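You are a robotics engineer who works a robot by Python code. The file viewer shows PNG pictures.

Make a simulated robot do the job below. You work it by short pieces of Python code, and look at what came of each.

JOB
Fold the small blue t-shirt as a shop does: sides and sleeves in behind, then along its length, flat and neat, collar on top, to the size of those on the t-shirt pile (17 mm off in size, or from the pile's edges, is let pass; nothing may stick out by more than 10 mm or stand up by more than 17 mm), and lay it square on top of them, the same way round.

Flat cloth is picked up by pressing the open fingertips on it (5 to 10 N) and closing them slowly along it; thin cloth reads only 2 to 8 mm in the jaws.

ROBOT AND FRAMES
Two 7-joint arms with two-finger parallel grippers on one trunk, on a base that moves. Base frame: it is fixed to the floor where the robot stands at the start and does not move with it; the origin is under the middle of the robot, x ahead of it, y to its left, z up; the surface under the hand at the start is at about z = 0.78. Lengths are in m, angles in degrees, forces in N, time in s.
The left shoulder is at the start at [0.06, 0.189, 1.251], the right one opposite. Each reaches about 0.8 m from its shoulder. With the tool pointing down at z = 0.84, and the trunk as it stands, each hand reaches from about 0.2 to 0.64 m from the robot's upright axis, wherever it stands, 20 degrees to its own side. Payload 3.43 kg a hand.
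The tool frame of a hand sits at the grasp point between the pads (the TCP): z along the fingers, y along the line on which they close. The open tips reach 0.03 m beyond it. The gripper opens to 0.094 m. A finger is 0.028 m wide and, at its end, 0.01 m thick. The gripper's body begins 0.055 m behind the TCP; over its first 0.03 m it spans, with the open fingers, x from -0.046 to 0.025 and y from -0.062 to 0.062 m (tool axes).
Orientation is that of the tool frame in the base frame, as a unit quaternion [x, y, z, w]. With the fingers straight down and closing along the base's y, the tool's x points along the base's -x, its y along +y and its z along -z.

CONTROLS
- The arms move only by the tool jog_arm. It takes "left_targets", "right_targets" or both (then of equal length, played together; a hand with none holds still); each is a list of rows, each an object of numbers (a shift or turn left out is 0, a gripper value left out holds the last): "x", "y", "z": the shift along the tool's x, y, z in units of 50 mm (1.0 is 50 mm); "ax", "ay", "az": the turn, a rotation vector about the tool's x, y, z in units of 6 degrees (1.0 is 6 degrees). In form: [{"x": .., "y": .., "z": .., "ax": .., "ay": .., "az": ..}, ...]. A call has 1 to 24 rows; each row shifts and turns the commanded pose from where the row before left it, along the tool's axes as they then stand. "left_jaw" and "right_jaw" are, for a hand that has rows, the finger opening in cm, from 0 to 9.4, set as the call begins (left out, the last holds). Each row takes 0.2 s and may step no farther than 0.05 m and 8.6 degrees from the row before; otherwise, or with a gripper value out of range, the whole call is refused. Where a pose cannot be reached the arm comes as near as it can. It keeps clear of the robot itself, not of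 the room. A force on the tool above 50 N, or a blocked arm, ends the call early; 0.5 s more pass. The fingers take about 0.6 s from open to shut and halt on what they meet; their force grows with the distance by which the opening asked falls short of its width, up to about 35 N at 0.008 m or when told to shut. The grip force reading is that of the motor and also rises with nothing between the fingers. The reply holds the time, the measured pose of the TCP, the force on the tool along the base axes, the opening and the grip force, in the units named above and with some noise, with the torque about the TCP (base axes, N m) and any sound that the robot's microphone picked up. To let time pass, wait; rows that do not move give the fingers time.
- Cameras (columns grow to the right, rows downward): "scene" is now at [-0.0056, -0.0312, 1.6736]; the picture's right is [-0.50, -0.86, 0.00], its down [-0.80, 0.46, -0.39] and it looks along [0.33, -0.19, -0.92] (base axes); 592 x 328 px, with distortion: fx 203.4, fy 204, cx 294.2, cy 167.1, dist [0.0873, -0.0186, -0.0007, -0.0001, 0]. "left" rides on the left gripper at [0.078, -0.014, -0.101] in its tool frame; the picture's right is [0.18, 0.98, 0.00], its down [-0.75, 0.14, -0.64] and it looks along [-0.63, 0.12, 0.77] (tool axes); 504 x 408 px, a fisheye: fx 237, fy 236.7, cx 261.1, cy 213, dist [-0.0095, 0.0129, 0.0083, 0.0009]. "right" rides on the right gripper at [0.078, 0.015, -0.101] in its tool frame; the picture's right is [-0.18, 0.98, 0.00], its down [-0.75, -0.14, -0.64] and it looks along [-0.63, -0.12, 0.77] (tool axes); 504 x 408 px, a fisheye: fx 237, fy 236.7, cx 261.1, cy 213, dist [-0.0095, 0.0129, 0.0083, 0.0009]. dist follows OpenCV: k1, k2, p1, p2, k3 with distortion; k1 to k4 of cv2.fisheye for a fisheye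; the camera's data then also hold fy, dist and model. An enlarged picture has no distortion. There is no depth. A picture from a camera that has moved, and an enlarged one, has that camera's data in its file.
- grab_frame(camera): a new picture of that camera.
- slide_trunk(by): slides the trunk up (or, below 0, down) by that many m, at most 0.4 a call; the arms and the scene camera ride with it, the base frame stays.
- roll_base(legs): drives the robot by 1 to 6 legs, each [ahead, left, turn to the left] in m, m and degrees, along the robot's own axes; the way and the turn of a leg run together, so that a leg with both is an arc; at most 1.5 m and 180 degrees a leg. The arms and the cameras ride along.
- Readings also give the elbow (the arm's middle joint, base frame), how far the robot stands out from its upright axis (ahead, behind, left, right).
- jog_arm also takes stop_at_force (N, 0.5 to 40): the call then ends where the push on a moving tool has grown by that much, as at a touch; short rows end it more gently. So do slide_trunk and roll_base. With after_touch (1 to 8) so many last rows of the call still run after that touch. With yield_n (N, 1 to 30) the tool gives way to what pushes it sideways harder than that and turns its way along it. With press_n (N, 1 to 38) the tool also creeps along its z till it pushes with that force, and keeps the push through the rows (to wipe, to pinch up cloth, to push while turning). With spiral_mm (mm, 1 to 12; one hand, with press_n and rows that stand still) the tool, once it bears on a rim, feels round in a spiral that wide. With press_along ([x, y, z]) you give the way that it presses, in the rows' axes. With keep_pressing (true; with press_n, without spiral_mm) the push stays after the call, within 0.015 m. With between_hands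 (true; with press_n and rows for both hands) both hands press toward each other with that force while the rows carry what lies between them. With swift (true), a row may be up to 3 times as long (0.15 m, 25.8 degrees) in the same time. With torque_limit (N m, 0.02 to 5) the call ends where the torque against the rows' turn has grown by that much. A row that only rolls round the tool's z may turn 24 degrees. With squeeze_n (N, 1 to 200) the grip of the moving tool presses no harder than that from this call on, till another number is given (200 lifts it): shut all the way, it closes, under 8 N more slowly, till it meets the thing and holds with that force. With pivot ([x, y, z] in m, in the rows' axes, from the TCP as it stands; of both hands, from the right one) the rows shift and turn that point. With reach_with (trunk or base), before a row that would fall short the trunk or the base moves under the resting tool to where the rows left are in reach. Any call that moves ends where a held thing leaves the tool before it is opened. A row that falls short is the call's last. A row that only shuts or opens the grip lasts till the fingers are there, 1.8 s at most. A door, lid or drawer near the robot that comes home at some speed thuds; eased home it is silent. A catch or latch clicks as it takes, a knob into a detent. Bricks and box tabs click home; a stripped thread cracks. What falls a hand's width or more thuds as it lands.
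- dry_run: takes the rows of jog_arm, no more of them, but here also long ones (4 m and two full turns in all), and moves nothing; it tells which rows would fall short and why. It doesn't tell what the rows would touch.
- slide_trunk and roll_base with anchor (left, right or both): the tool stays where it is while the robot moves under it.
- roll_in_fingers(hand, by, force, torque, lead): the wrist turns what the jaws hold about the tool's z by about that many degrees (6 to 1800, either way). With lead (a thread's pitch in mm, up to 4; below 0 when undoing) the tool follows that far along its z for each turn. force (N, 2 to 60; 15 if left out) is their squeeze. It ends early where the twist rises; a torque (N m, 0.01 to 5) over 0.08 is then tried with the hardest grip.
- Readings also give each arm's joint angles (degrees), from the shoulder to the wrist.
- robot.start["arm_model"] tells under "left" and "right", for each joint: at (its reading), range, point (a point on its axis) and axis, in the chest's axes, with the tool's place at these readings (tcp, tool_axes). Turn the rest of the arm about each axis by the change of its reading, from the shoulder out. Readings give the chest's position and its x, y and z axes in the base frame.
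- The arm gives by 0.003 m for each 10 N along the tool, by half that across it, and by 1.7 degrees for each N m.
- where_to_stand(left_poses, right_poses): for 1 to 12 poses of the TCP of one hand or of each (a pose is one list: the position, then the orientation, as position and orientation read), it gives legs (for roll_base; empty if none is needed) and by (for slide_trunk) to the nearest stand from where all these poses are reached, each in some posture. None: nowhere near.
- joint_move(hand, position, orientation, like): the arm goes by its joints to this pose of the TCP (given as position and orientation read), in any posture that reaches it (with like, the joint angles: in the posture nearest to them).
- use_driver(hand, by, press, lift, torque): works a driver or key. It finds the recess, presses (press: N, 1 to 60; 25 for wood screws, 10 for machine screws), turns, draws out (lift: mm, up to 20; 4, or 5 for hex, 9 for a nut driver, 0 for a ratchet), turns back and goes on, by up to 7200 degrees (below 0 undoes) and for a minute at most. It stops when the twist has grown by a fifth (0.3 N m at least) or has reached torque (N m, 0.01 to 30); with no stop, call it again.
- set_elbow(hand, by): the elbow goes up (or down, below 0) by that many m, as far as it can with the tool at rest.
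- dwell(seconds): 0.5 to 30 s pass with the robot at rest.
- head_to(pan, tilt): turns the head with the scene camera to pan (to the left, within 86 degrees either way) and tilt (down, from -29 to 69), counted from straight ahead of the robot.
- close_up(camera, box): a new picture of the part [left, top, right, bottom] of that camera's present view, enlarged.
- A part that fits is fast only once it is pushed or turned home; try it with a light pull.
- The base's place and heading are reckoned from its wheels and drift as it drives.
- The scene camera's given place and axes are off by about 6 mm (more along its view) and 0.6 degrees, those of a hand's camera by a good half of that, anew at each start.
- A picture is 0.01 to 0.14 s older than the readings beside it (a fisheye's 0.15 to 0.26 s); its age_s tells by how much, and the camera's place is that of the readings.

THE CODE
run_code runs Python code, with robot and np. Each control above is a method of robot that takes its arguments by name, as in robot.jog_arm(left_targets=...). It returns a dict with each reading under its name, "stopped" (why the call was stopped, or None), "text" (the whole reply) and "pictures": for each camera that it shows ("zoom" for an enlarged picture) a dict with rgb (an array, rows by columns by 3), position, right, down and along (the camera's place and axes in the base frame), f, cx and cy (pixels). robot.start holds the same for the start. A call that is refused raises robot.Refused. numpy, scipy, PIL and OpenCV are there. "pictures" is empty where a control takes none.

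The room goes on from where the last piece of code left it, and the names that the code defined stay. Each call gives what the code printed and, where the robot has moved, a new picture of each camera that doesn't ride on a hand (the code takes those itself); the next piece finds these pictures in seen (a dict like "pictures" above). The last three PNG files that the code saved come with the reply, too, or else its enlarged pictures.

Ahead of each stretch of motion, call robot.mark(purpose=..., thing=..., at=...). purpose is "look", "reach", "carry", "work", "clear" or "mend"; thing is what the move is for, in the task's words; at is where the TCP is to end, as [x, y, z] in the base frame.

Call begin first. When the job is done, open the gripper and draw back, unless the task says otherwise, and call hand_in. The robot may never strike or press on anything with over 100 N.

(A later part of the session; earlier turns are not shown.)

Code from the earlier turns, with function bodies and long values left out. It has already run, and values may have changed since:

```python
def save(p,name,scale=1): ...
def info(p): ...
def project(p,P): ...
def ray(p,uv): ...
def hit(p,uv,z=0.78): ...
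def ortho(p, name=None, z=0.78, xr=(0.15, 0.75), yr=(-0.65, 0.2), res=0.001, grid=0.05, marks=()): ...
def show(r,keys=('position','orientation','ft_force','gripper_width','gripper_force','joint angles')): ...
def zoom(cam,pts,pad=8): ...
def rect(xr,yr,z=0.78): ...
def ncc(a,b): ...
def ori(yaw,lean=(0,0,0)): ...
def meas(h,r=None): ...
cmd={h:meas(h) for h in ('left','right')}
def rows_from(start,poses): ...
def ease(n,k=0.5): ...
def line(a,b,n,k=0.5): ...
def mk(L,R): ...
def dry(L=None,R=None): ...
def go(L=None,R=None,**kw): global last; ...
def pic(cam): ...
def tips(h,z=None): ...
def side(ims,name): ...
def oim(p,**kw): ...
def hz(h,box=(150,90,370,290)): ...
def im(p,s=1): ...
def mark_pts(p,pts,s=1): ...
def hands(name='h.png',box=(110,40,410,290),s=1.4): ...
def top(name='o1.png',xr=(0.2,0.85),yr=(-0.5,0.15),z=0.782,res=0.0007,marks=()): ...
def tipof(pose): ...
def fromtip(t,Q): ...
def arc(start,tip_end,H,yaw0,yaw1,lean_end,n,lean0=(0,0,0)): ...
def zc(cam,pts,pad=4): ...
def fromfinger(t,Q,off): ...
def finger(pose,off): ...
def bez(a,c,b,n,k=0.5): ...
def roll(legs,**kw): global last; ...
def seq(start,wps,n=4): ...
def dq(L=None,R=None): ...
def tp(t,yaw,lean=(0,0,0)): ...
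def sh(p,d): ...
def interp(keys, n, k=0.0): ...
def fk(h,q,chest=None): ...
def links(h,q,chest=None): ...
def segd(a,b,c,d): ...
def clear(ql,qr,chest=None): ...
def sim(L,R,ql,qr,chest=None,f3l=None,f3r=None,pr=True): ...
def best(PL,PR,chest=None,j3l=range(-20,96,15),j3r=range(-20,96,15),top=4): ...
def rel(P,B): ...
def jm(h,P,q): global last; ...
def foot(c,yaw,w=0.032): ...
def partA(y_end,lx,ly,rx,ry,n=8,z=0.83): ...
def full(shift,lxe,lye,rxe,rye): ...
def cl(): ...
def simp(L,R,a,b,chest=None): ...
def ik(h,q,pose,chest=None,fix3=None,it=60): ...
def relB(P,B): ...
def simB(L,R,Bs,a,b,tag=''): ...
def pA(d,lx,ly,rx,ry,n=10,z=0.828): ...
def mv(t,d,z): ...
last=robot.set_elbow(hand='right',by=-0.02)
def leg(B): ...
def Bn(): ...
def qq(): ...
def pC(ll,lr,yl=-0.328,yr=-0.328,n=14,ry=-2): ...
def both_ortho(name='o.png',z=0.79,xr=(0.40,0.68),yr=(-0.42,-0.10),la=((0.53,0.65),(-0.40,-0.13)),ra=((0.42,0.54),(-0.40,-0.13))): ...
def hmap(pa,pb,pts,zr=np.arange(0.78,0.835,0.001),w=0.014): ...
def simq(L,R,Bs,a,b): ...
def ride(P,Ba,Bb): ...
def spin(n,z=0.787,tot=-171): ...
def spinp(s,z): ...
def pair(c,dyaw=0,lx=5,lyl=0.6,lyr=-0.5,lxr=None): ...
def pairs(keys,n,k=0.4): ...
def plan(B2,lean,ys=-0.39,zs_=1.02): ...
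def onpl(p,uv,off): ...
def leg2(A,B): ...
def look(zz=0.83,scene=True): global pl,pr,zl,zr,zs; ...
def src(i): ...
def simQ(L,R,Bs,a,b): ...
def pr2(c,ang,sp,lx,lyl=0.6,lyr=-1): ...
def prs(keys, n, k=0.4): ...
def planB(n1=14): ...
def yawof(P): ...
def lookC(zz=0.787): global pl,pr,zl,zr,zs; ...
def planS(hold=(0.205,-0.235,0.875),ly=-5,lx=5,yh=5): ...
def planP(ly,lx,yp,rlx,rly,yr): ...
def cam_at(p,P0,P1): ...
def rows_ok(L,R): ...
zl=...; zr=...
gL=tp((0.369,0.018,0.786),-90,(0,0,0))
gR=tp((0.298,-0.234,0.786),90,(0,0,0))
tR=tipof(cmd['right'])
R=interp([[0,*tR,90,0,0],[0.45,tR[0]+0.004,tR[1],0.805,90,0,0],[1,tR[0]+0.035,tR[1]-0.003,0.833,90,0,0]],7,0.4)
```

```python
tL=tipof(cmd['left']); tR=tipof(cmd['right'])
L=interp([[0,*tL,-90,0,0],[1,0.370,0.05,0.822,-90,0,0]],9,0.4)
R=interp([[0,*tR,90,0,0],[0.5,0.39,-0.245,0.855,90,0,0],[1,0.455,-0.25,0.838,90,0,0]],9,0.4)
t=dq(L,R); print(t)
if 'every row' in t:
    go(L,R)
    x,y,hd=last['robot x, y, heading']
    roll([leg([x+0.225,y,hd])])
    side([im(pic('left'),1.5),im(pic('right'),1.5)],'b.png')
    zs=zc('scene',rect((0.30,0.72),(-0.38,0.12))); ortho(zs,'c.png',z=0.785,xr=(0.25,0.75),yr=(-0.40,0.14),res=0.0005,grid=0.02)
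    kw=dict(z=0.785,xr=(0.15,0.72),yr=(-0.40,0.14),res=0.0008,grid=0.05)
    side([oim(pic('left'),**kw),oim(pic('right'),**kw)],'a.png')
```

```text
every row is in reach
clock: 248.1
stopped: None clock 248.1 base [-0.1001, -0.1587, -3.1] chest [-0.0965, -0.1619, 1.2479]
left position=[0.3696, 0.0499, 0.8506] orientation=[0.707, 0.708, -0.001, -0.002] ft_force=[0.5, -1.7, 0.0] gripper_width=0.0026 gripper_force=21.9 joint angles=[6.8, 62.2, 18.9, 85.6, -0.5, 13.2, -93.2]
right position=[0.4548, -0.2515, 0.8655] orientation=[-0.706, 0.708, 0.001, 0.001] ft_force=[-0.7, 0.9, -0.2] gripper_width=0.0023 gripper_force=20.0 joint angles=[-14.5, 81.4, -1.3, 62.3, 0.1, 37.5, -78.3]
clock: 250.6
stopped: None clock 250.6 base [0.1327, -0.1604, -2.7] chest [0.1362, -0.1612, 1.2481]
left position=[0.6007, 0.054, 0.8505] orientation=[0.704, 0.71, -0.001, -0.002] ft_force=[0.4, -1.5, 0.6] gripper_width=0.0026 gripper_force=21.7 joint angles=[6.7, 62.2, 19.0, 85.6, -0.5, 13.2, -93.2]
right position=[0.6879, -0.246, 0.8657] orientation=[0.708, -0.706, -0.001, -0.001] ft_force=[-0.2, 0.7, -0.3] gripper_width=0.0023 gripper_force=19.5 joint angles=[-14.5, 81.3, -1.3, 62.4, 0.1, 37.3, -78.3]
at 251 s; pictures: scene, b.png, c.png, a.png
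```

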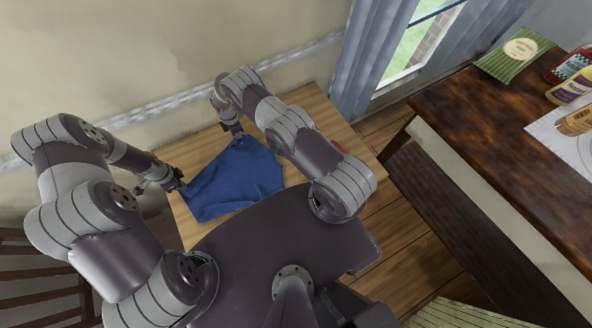

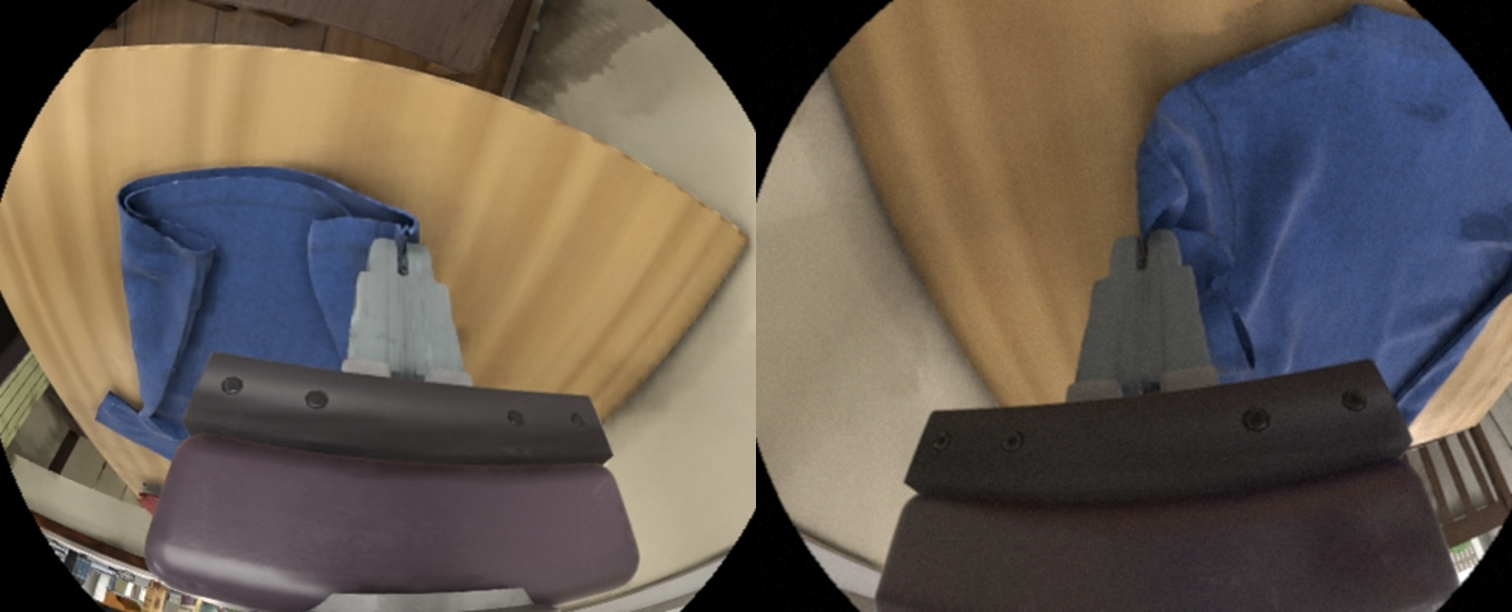

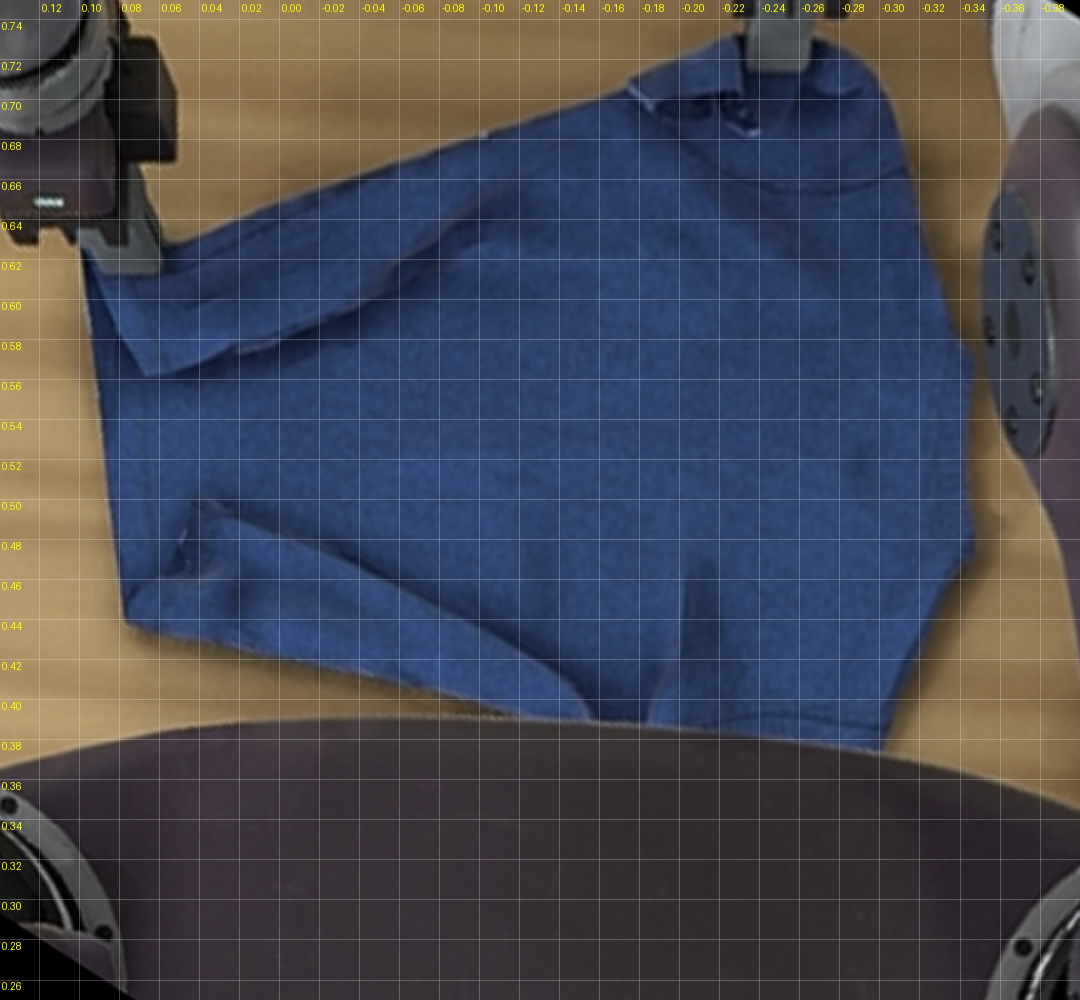

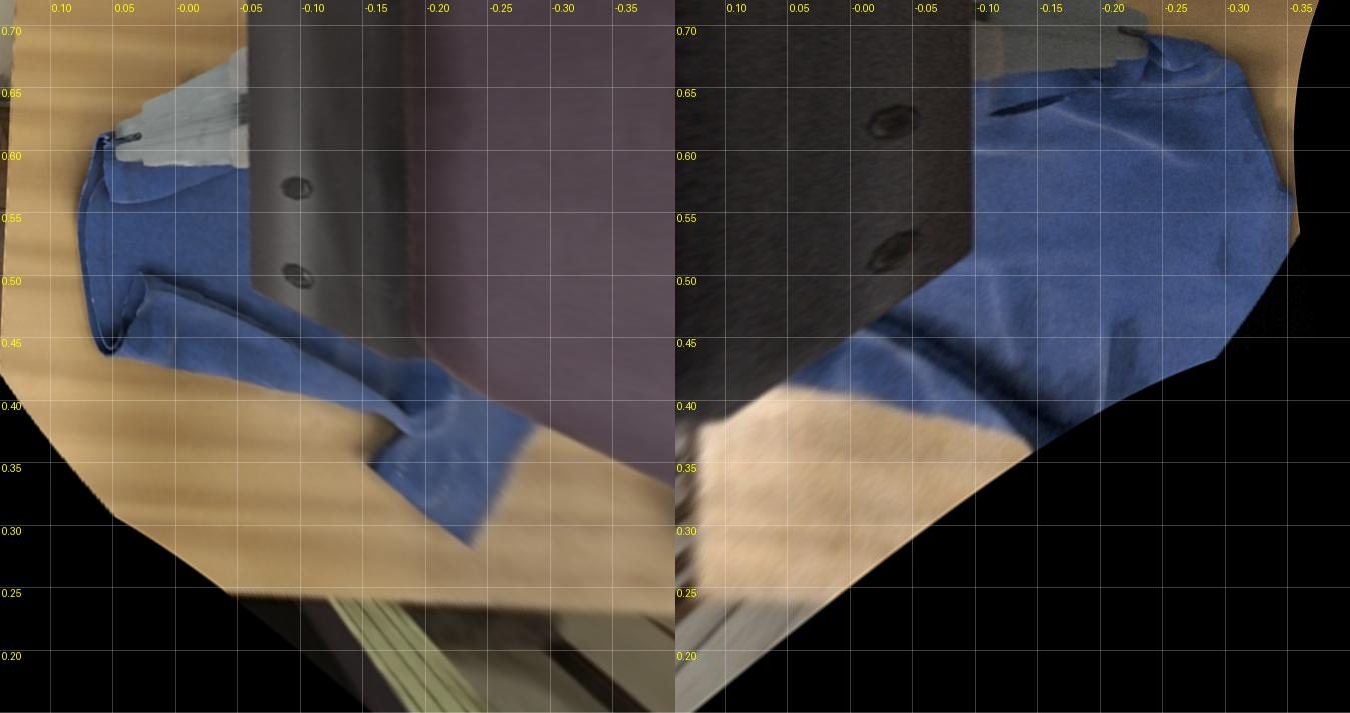

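```python
tL=tipof(cmd['left']); tR=tipof(cmd['right']); print(tL,tR)
L=interp([[0,*tL,-89.5,0,0],[0.3,tL[0]+0.002,0.053,0.814,-90,0,0],[0.7,0.590,0.052,0.809,-90,0,0],[1,0.586,0.052,0.793,-90,0,0]],15,0.4)
R=interp([[0,*tR,90,0,0],[0.3,0.635,-0.245,0.866,90,0,0],[0.65,0.555,-0.245,0.85,90,0,0],[1,0.513,-0.245,0.797,90,0,0]],15,0.4)
t=dq(L,R); print(t)
def lookF(zz=0.787,xr=(0.36,0.68),yr=(-0.40,0.14)):
    global zs,zl,zr
    side([im(pic('left'),1.5),im(pic('right'),1.5)],'b.png')
    zs=zc('scene',rect(xr,yr)); ortho(zs,'c.png',z=zz,xr=xr,yr=yr,res=0.0004,grid=0.02)
    zl=zc('left',rect((xr[0]+0.04,xr[1]-0.04),(-0.05,0.12))); zr=zc('right',rect((xr[0]+0.04,xr[1]-0.04),(-0.36,-0.15)))
    side([oim(zl,z=zz,xr=xr,yr=(-0.10,0.12),res=0.0004,grid=0.02),oim(zr,z=zz,xr=xr,yr=(-0.38,-0.12),res=0.0004,grid=0.02)],'a.png')
if 'every row' in t:
    robot.mark(purpose='work',thing='fold the far side of the blue t-shirt',at=[0.513,-0.245,0.827])
    go(L,R); lookF()
```

```text
[0.60057252 0.05404189 0.8205003 ] [ 0.68789988 -0.24591513  0.83570012]
every row is in reach
clock: 254.0
stopped: None clock 254.0 base [0.1326, -0.1604, -2.7] chest [0.1358, -0.1611, 1.2482]
left position=[0.5862, 0.0529, 0.8234] orientation=[0.707, 0.707, 0.0, 0.002] ft_force=[0.3, -0.9, 0.3] gripper_width=0.0026 gripper_force=21.0 joint angles=[6.9, 65.2, 20.8, 84.6, 1.3, 9.0, -95.6]
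right position=[0.5125, -0.2455, 0.8271] orientation=[0.708, -0.706, 0.0, 0.0] ft_force=[0.0, 0.3, -0.2] gripper_width=0.0023 gripper_force=19.6 joint angles=[-20.7, 64.1, 18.7, 96.5, 3.0, 0.5, -75.0]
at 254 s; pictures: scene, b.png, c.png, a.png
```

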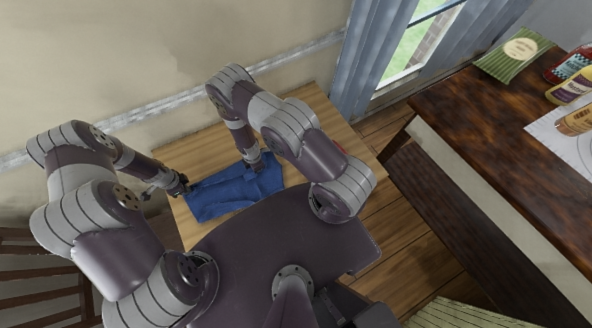

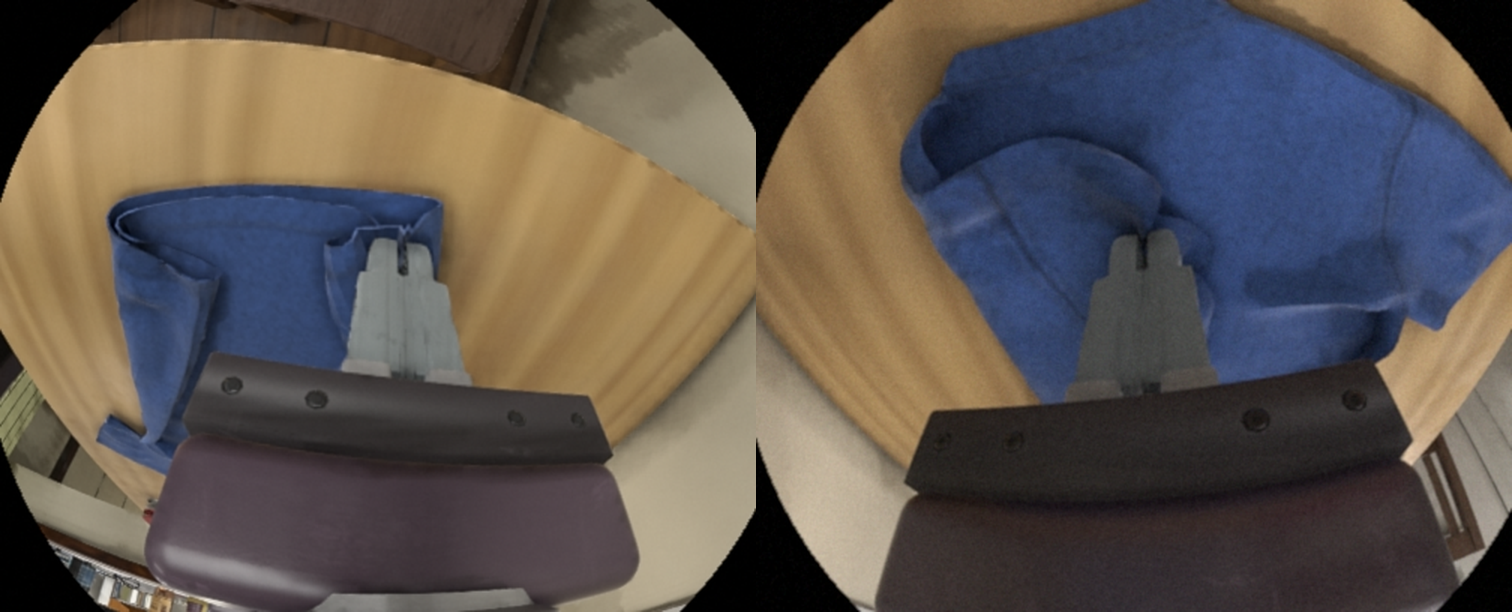

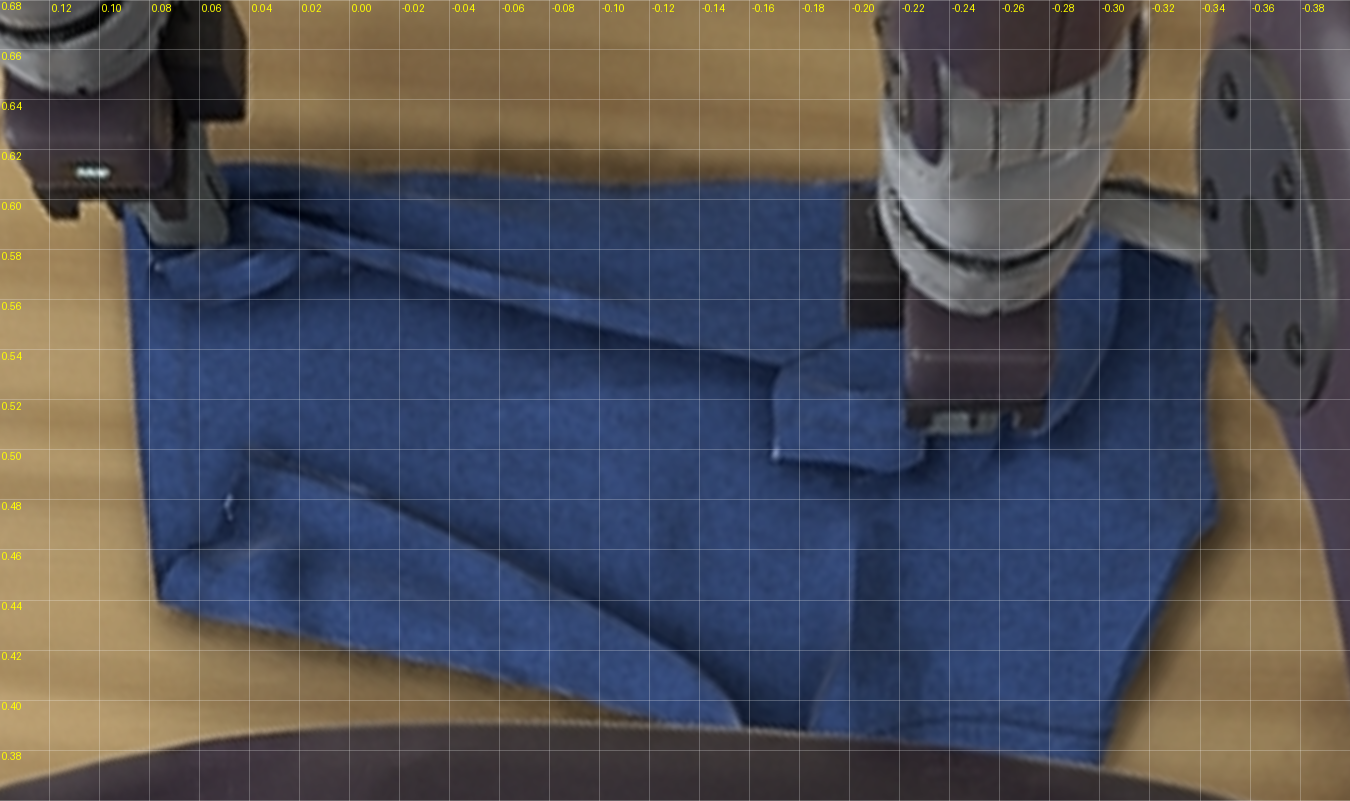

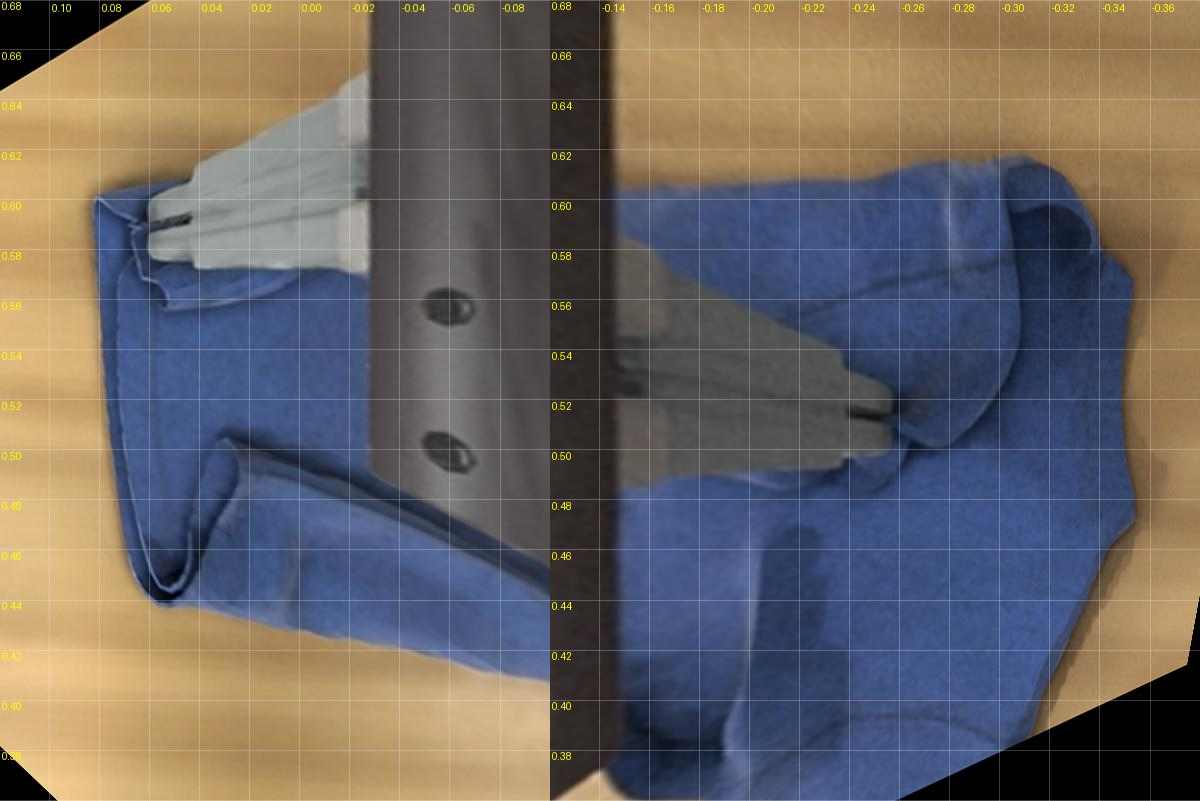

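```python
tL=tipof(cmd['left']); tR=tipof(cmd['right'])
L=interp([[0,*tL,-90,0,0],[0.45,0.580,0.052,0.824,-90,0,8],[1,0.562,0.052,0.832,-90,0,18]],8,0.5)
R=interp([[0,*tR,90,0,0],[0.45,0.522,-0.245,0.828,90,0,10],[1,0.512,-0.245,0.838,90,0,24]],8,0.5)
t=dq(L,R); print(t)
if 'every row' in t:
    go(L,R); lookF()
    side([im(hz('left',(130,70,350,250)),1.4),im(hz('right',(170,60,390,240)),1.4)],'a.png')
```

```text
every row is in reach
clock: 256.3
stopped: None clock 256.3 base [0.1326, -0.1604, -2.7] chest [0.1361, -0.1613, 1.2481]
left position=[0.5718, 0.0517, 0.8599] orientation=[0.699, 0.698, -0.109, -0.111] ft_force=[0.5, -1.1, 0.0] gripper_width=0.0026 gripper_force=21.5 joint angles=[6.1, 67.1, 14.1, 79.2, -2.2, 37.3, -91.6]
right position=[0.5244, -0.2458, 0.8659] orientation=[0.693, -0.691, -0.146, 0.146] ft_force=[0.4, -0.1, -0.2] gripper_width=0.0023 gripper_force=19.5 joint angles=[-16.9, 70.2, 8.7, 81.9, 8.3, 42.6, -83.2]
at 257 s; pictures: scene, b.png, c.png, a.png
```

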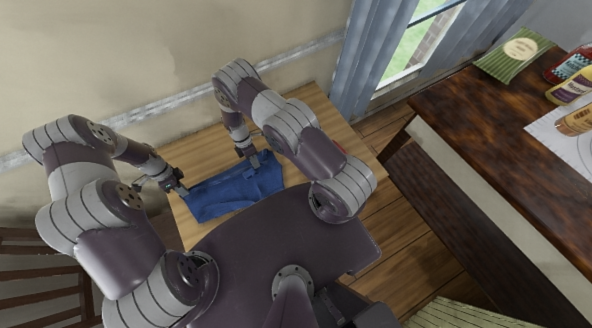

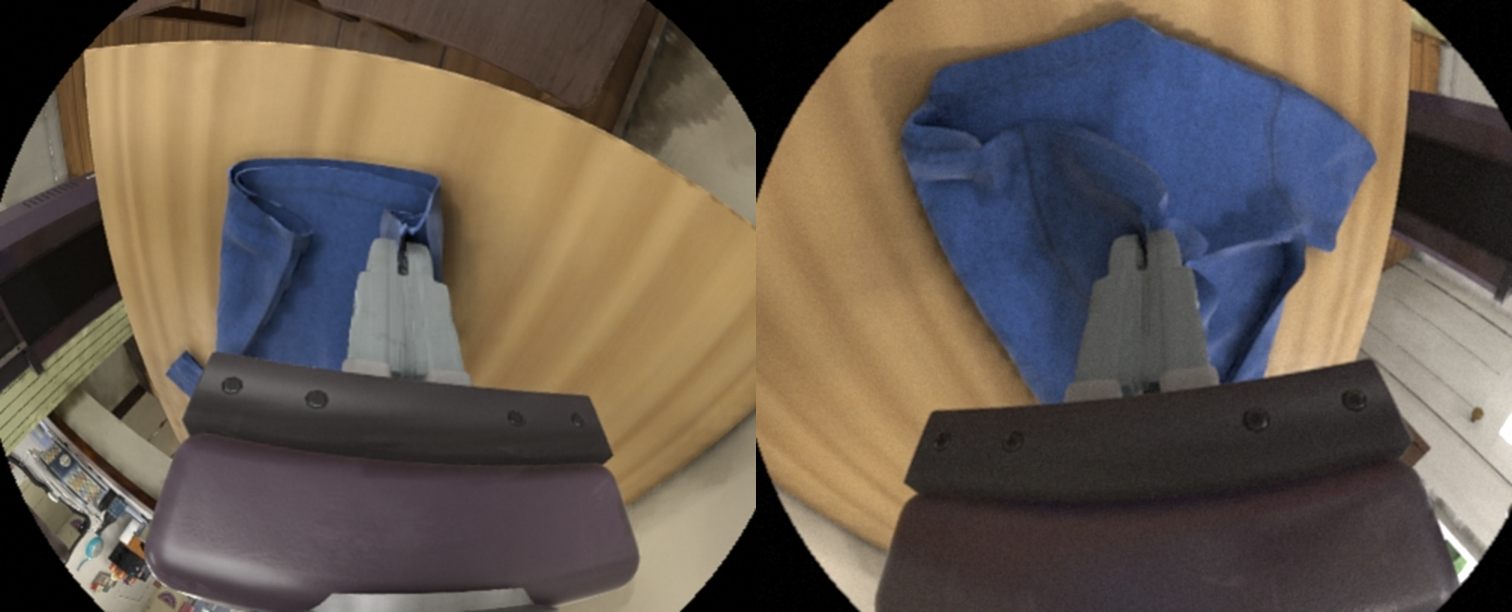

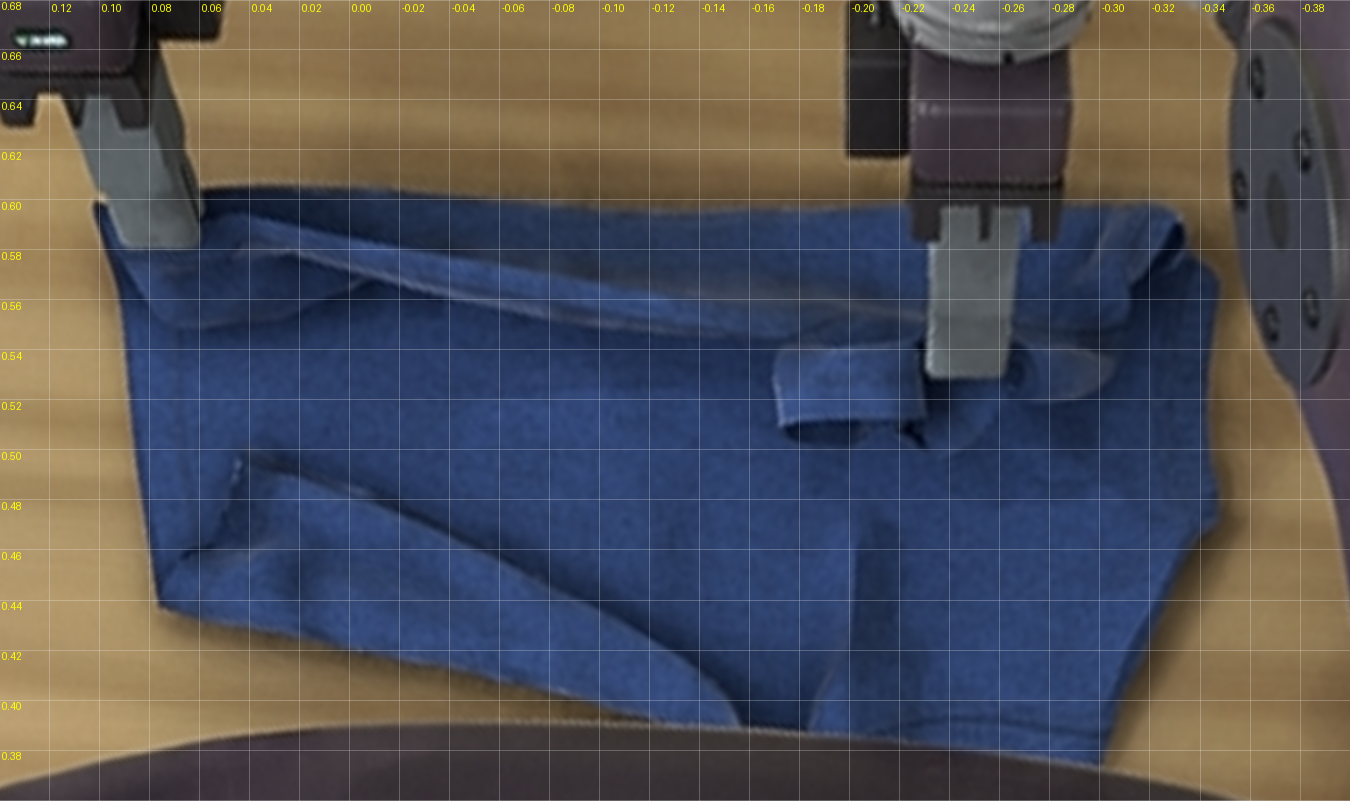

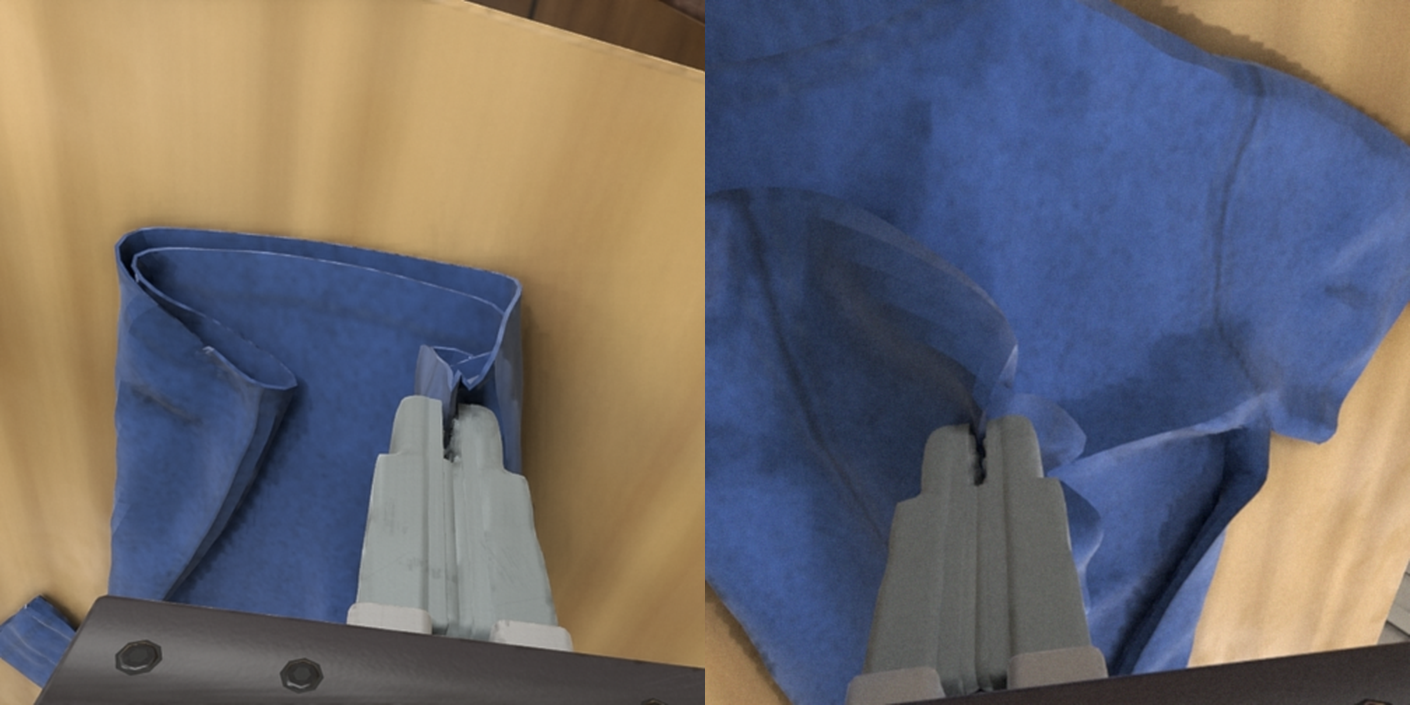

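```python
tL=tipof(cmd['left']); tR=tipof(cmd['right'])
L=interp([[0,*tL,-90,0,18],[0.3,0.558,0.046,0.826,-90,0,20],[0.65,0.576,0.045,0.811,-90,0,18],[1,0.592,0.046,0.793,-90,0,12]],9,0.4)
R=interp([[0,*tR,90,0,24],[0.3,0.505,-0.243,0.829,90,0,26],[0.65,0.518,-0.243,0.813,90,0,22],[1,0.530,-0.243,0.797,90,0,15]],9,0.4)
t=dq(L,R); print(t)
if 'every row' in t:
    go(L,R); lookF()
```

```text
every row is in reach
clock: 259.2
stopped: None clock 259.2 base [0.1326, -0.1604, -2.7] chest [0.136, -0.1613, 1.2481]
left position=[0.5981, 0.0458, 0.8218] orientation=[0.704, 0.703, -0.073, -0.075] ft_force=[0.1, -0.4, 0.5] gripper_width=0.0026 gripper_force=21.0 joint angles=[5.3, 73.4, 13.9, 72.7, -1.2, 31.8, -91.7]
right position=[0.5374, -0.2433, 0.8263] orientation=[0.702, -0.7, -0.092, 0.091] ft_force=[0.3, -0.1, 0.1] gripper_width=0.0023 gripper_force=19.3 joint angles=[-17.7, 72.7, 11.3, 80.8, 7.9, 29.7, -82.3]
at 259 s; pictures: scene, b.png, c.png, a.png
```

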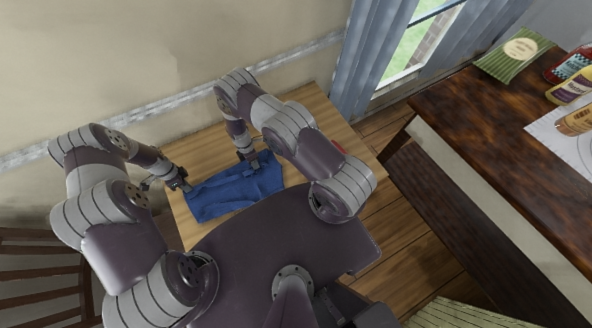

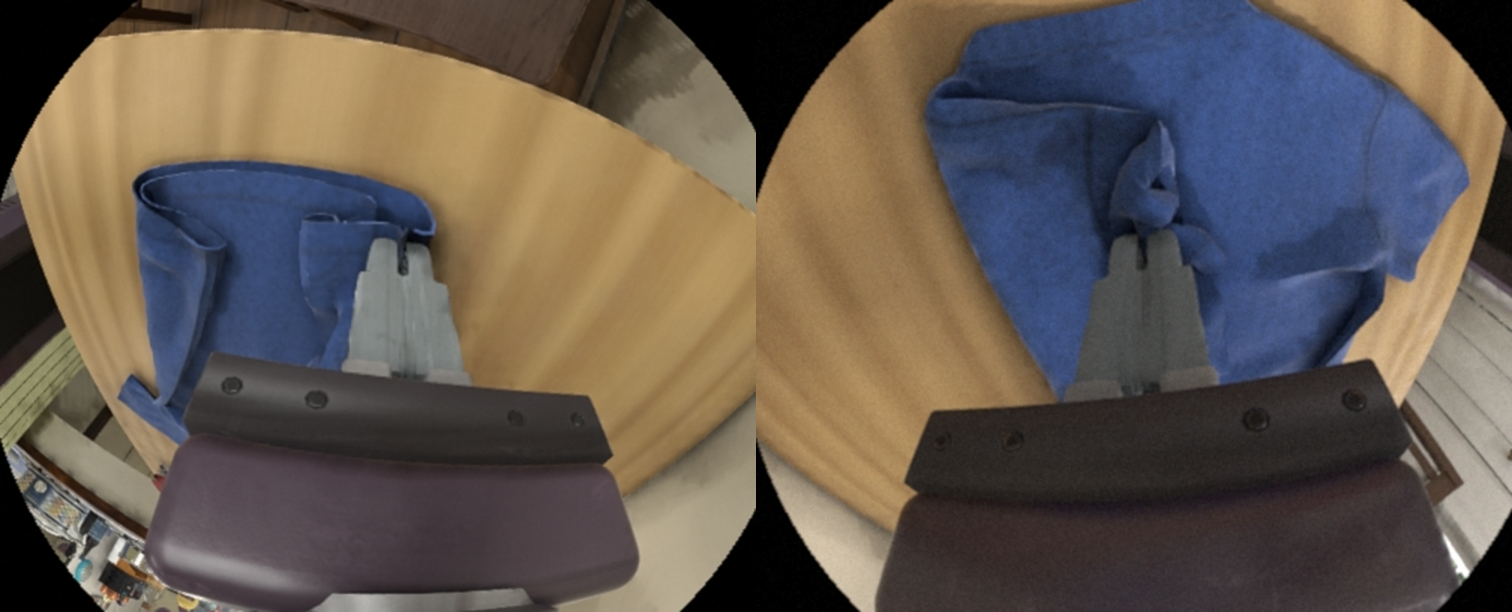

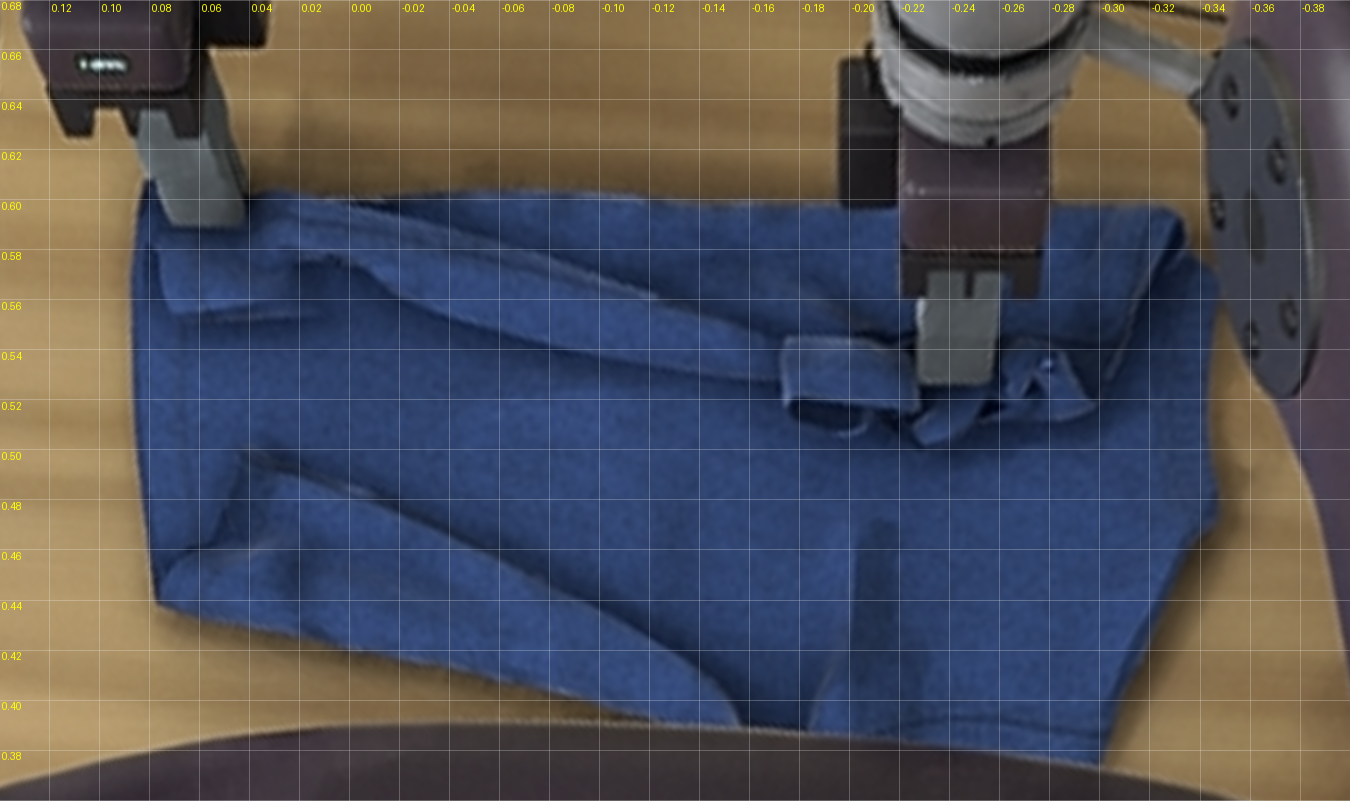

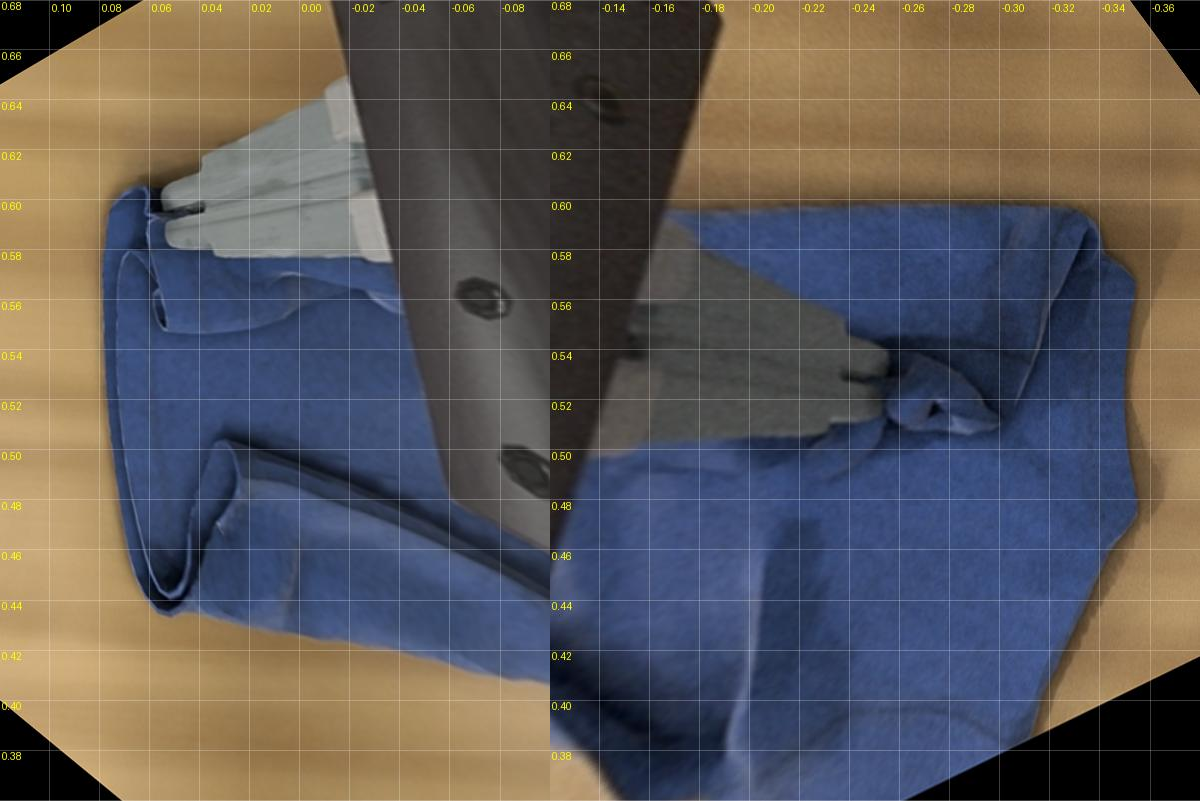

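```python
L1=line(cmd['left'],tp((0.586,0.046,0.800),-90,(0,12,0)),4); R1=line(cmd['right'],tp((0.532,-0.243,0.799),90,(0,14,0)),4)
robot.mark(purpose='work',thing='smooth the far sleeve and flap of the blue t-shirt',at=[0.44,-0.235,0.83])
go(L1,R1,left_jaw=3.6,right_jaw=3.6,squeeze_n=200)
sg=np.sign(cmd['right'][1].apply([0,1,0])[0]); fr=finger(cmd['right'],0.023*sg); print(sg,fr)
R=[]
for x,z in [(0.555,0.792),(0.547,0.7905),(0.535,0.7905),(0.522,0.7905),(0.509,0.7905),(0.496,0.790),(0.483,0.7895),(0.470,0.789),(0.458,0.790),(0.449,0.797),(0.445,0.815)]:
    R.append(fromfinger((x,-0.243+(0.555-x)*0.1,z),ori(90,(0,14,0)),0.023*sg))
L=line(cmd['left'],tp((0.575,0.035,0.835),-90,(0,12,0)),6); L+=[L[-1]]*5
t=dq(L,R); print(t)
if 'every row' in t:
    go(L,R); lookF()
```

```text
clock: 260.3
stopped: None clock 260.3 base [0.1326, -0.1604, -2.7] chest [0.1359, -0.1612, 1.2481]
left position=[0.5926, 0.0463, 0.8289] orientation=[0.704, 0.703, -0.074, -0.074] ft_force=[0.0, -0.4, 0.3] gripper_width=0.0365 gripper_force=0.0 joint angles=[5.4, 71.3, 14.7, 75.0, -1.3, 30.8, -91.8]
right position=[0.5385, -0.2435, 0.8276] orientation=[0.703, -0.701, -0.085, 0.087] ft_force=[0.0, -0.7, -0.1] gripper_width=0.0365 gripper_force=0.1 joint angles=[-17.9, 72.0, 11.6, 81.5, 7.4, 28.5, -81.8]
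-1.0 [ 0.5543168 -0.243      0.7934358]
every row is in reach
clock: 262.9
stopped: None clock 262.9 base [0.1326, -0.1604, -2.7] chest [0.1354, -0.1612, 1.248]
left position=[0.5805, 0.0353, 0.8643] orientation=[0.704, 0.702, -0.074, -0.075] ft_force=[0.3, -0.6, 0.0] gripper_width=0.0365 gripper_force=0.0 joint angles=[4.0, 63.5, 16.5, 82.2, -0.7, 29.8, -90.8]
right position=[0.4293, -0.2326, 0.8495] orientation=[0.703, -0.701, -0.085, 0.086] ft_force=[0.4, -0.1, -0.2] gripper_width=0.0365 gripper_force=0.1 joint angles=[-25.0, 56.6, 26.2, 99.9, 26.8, 11.3, -94.6]
at 263 s; pictures: scene, b.png, c.png, a.png
```

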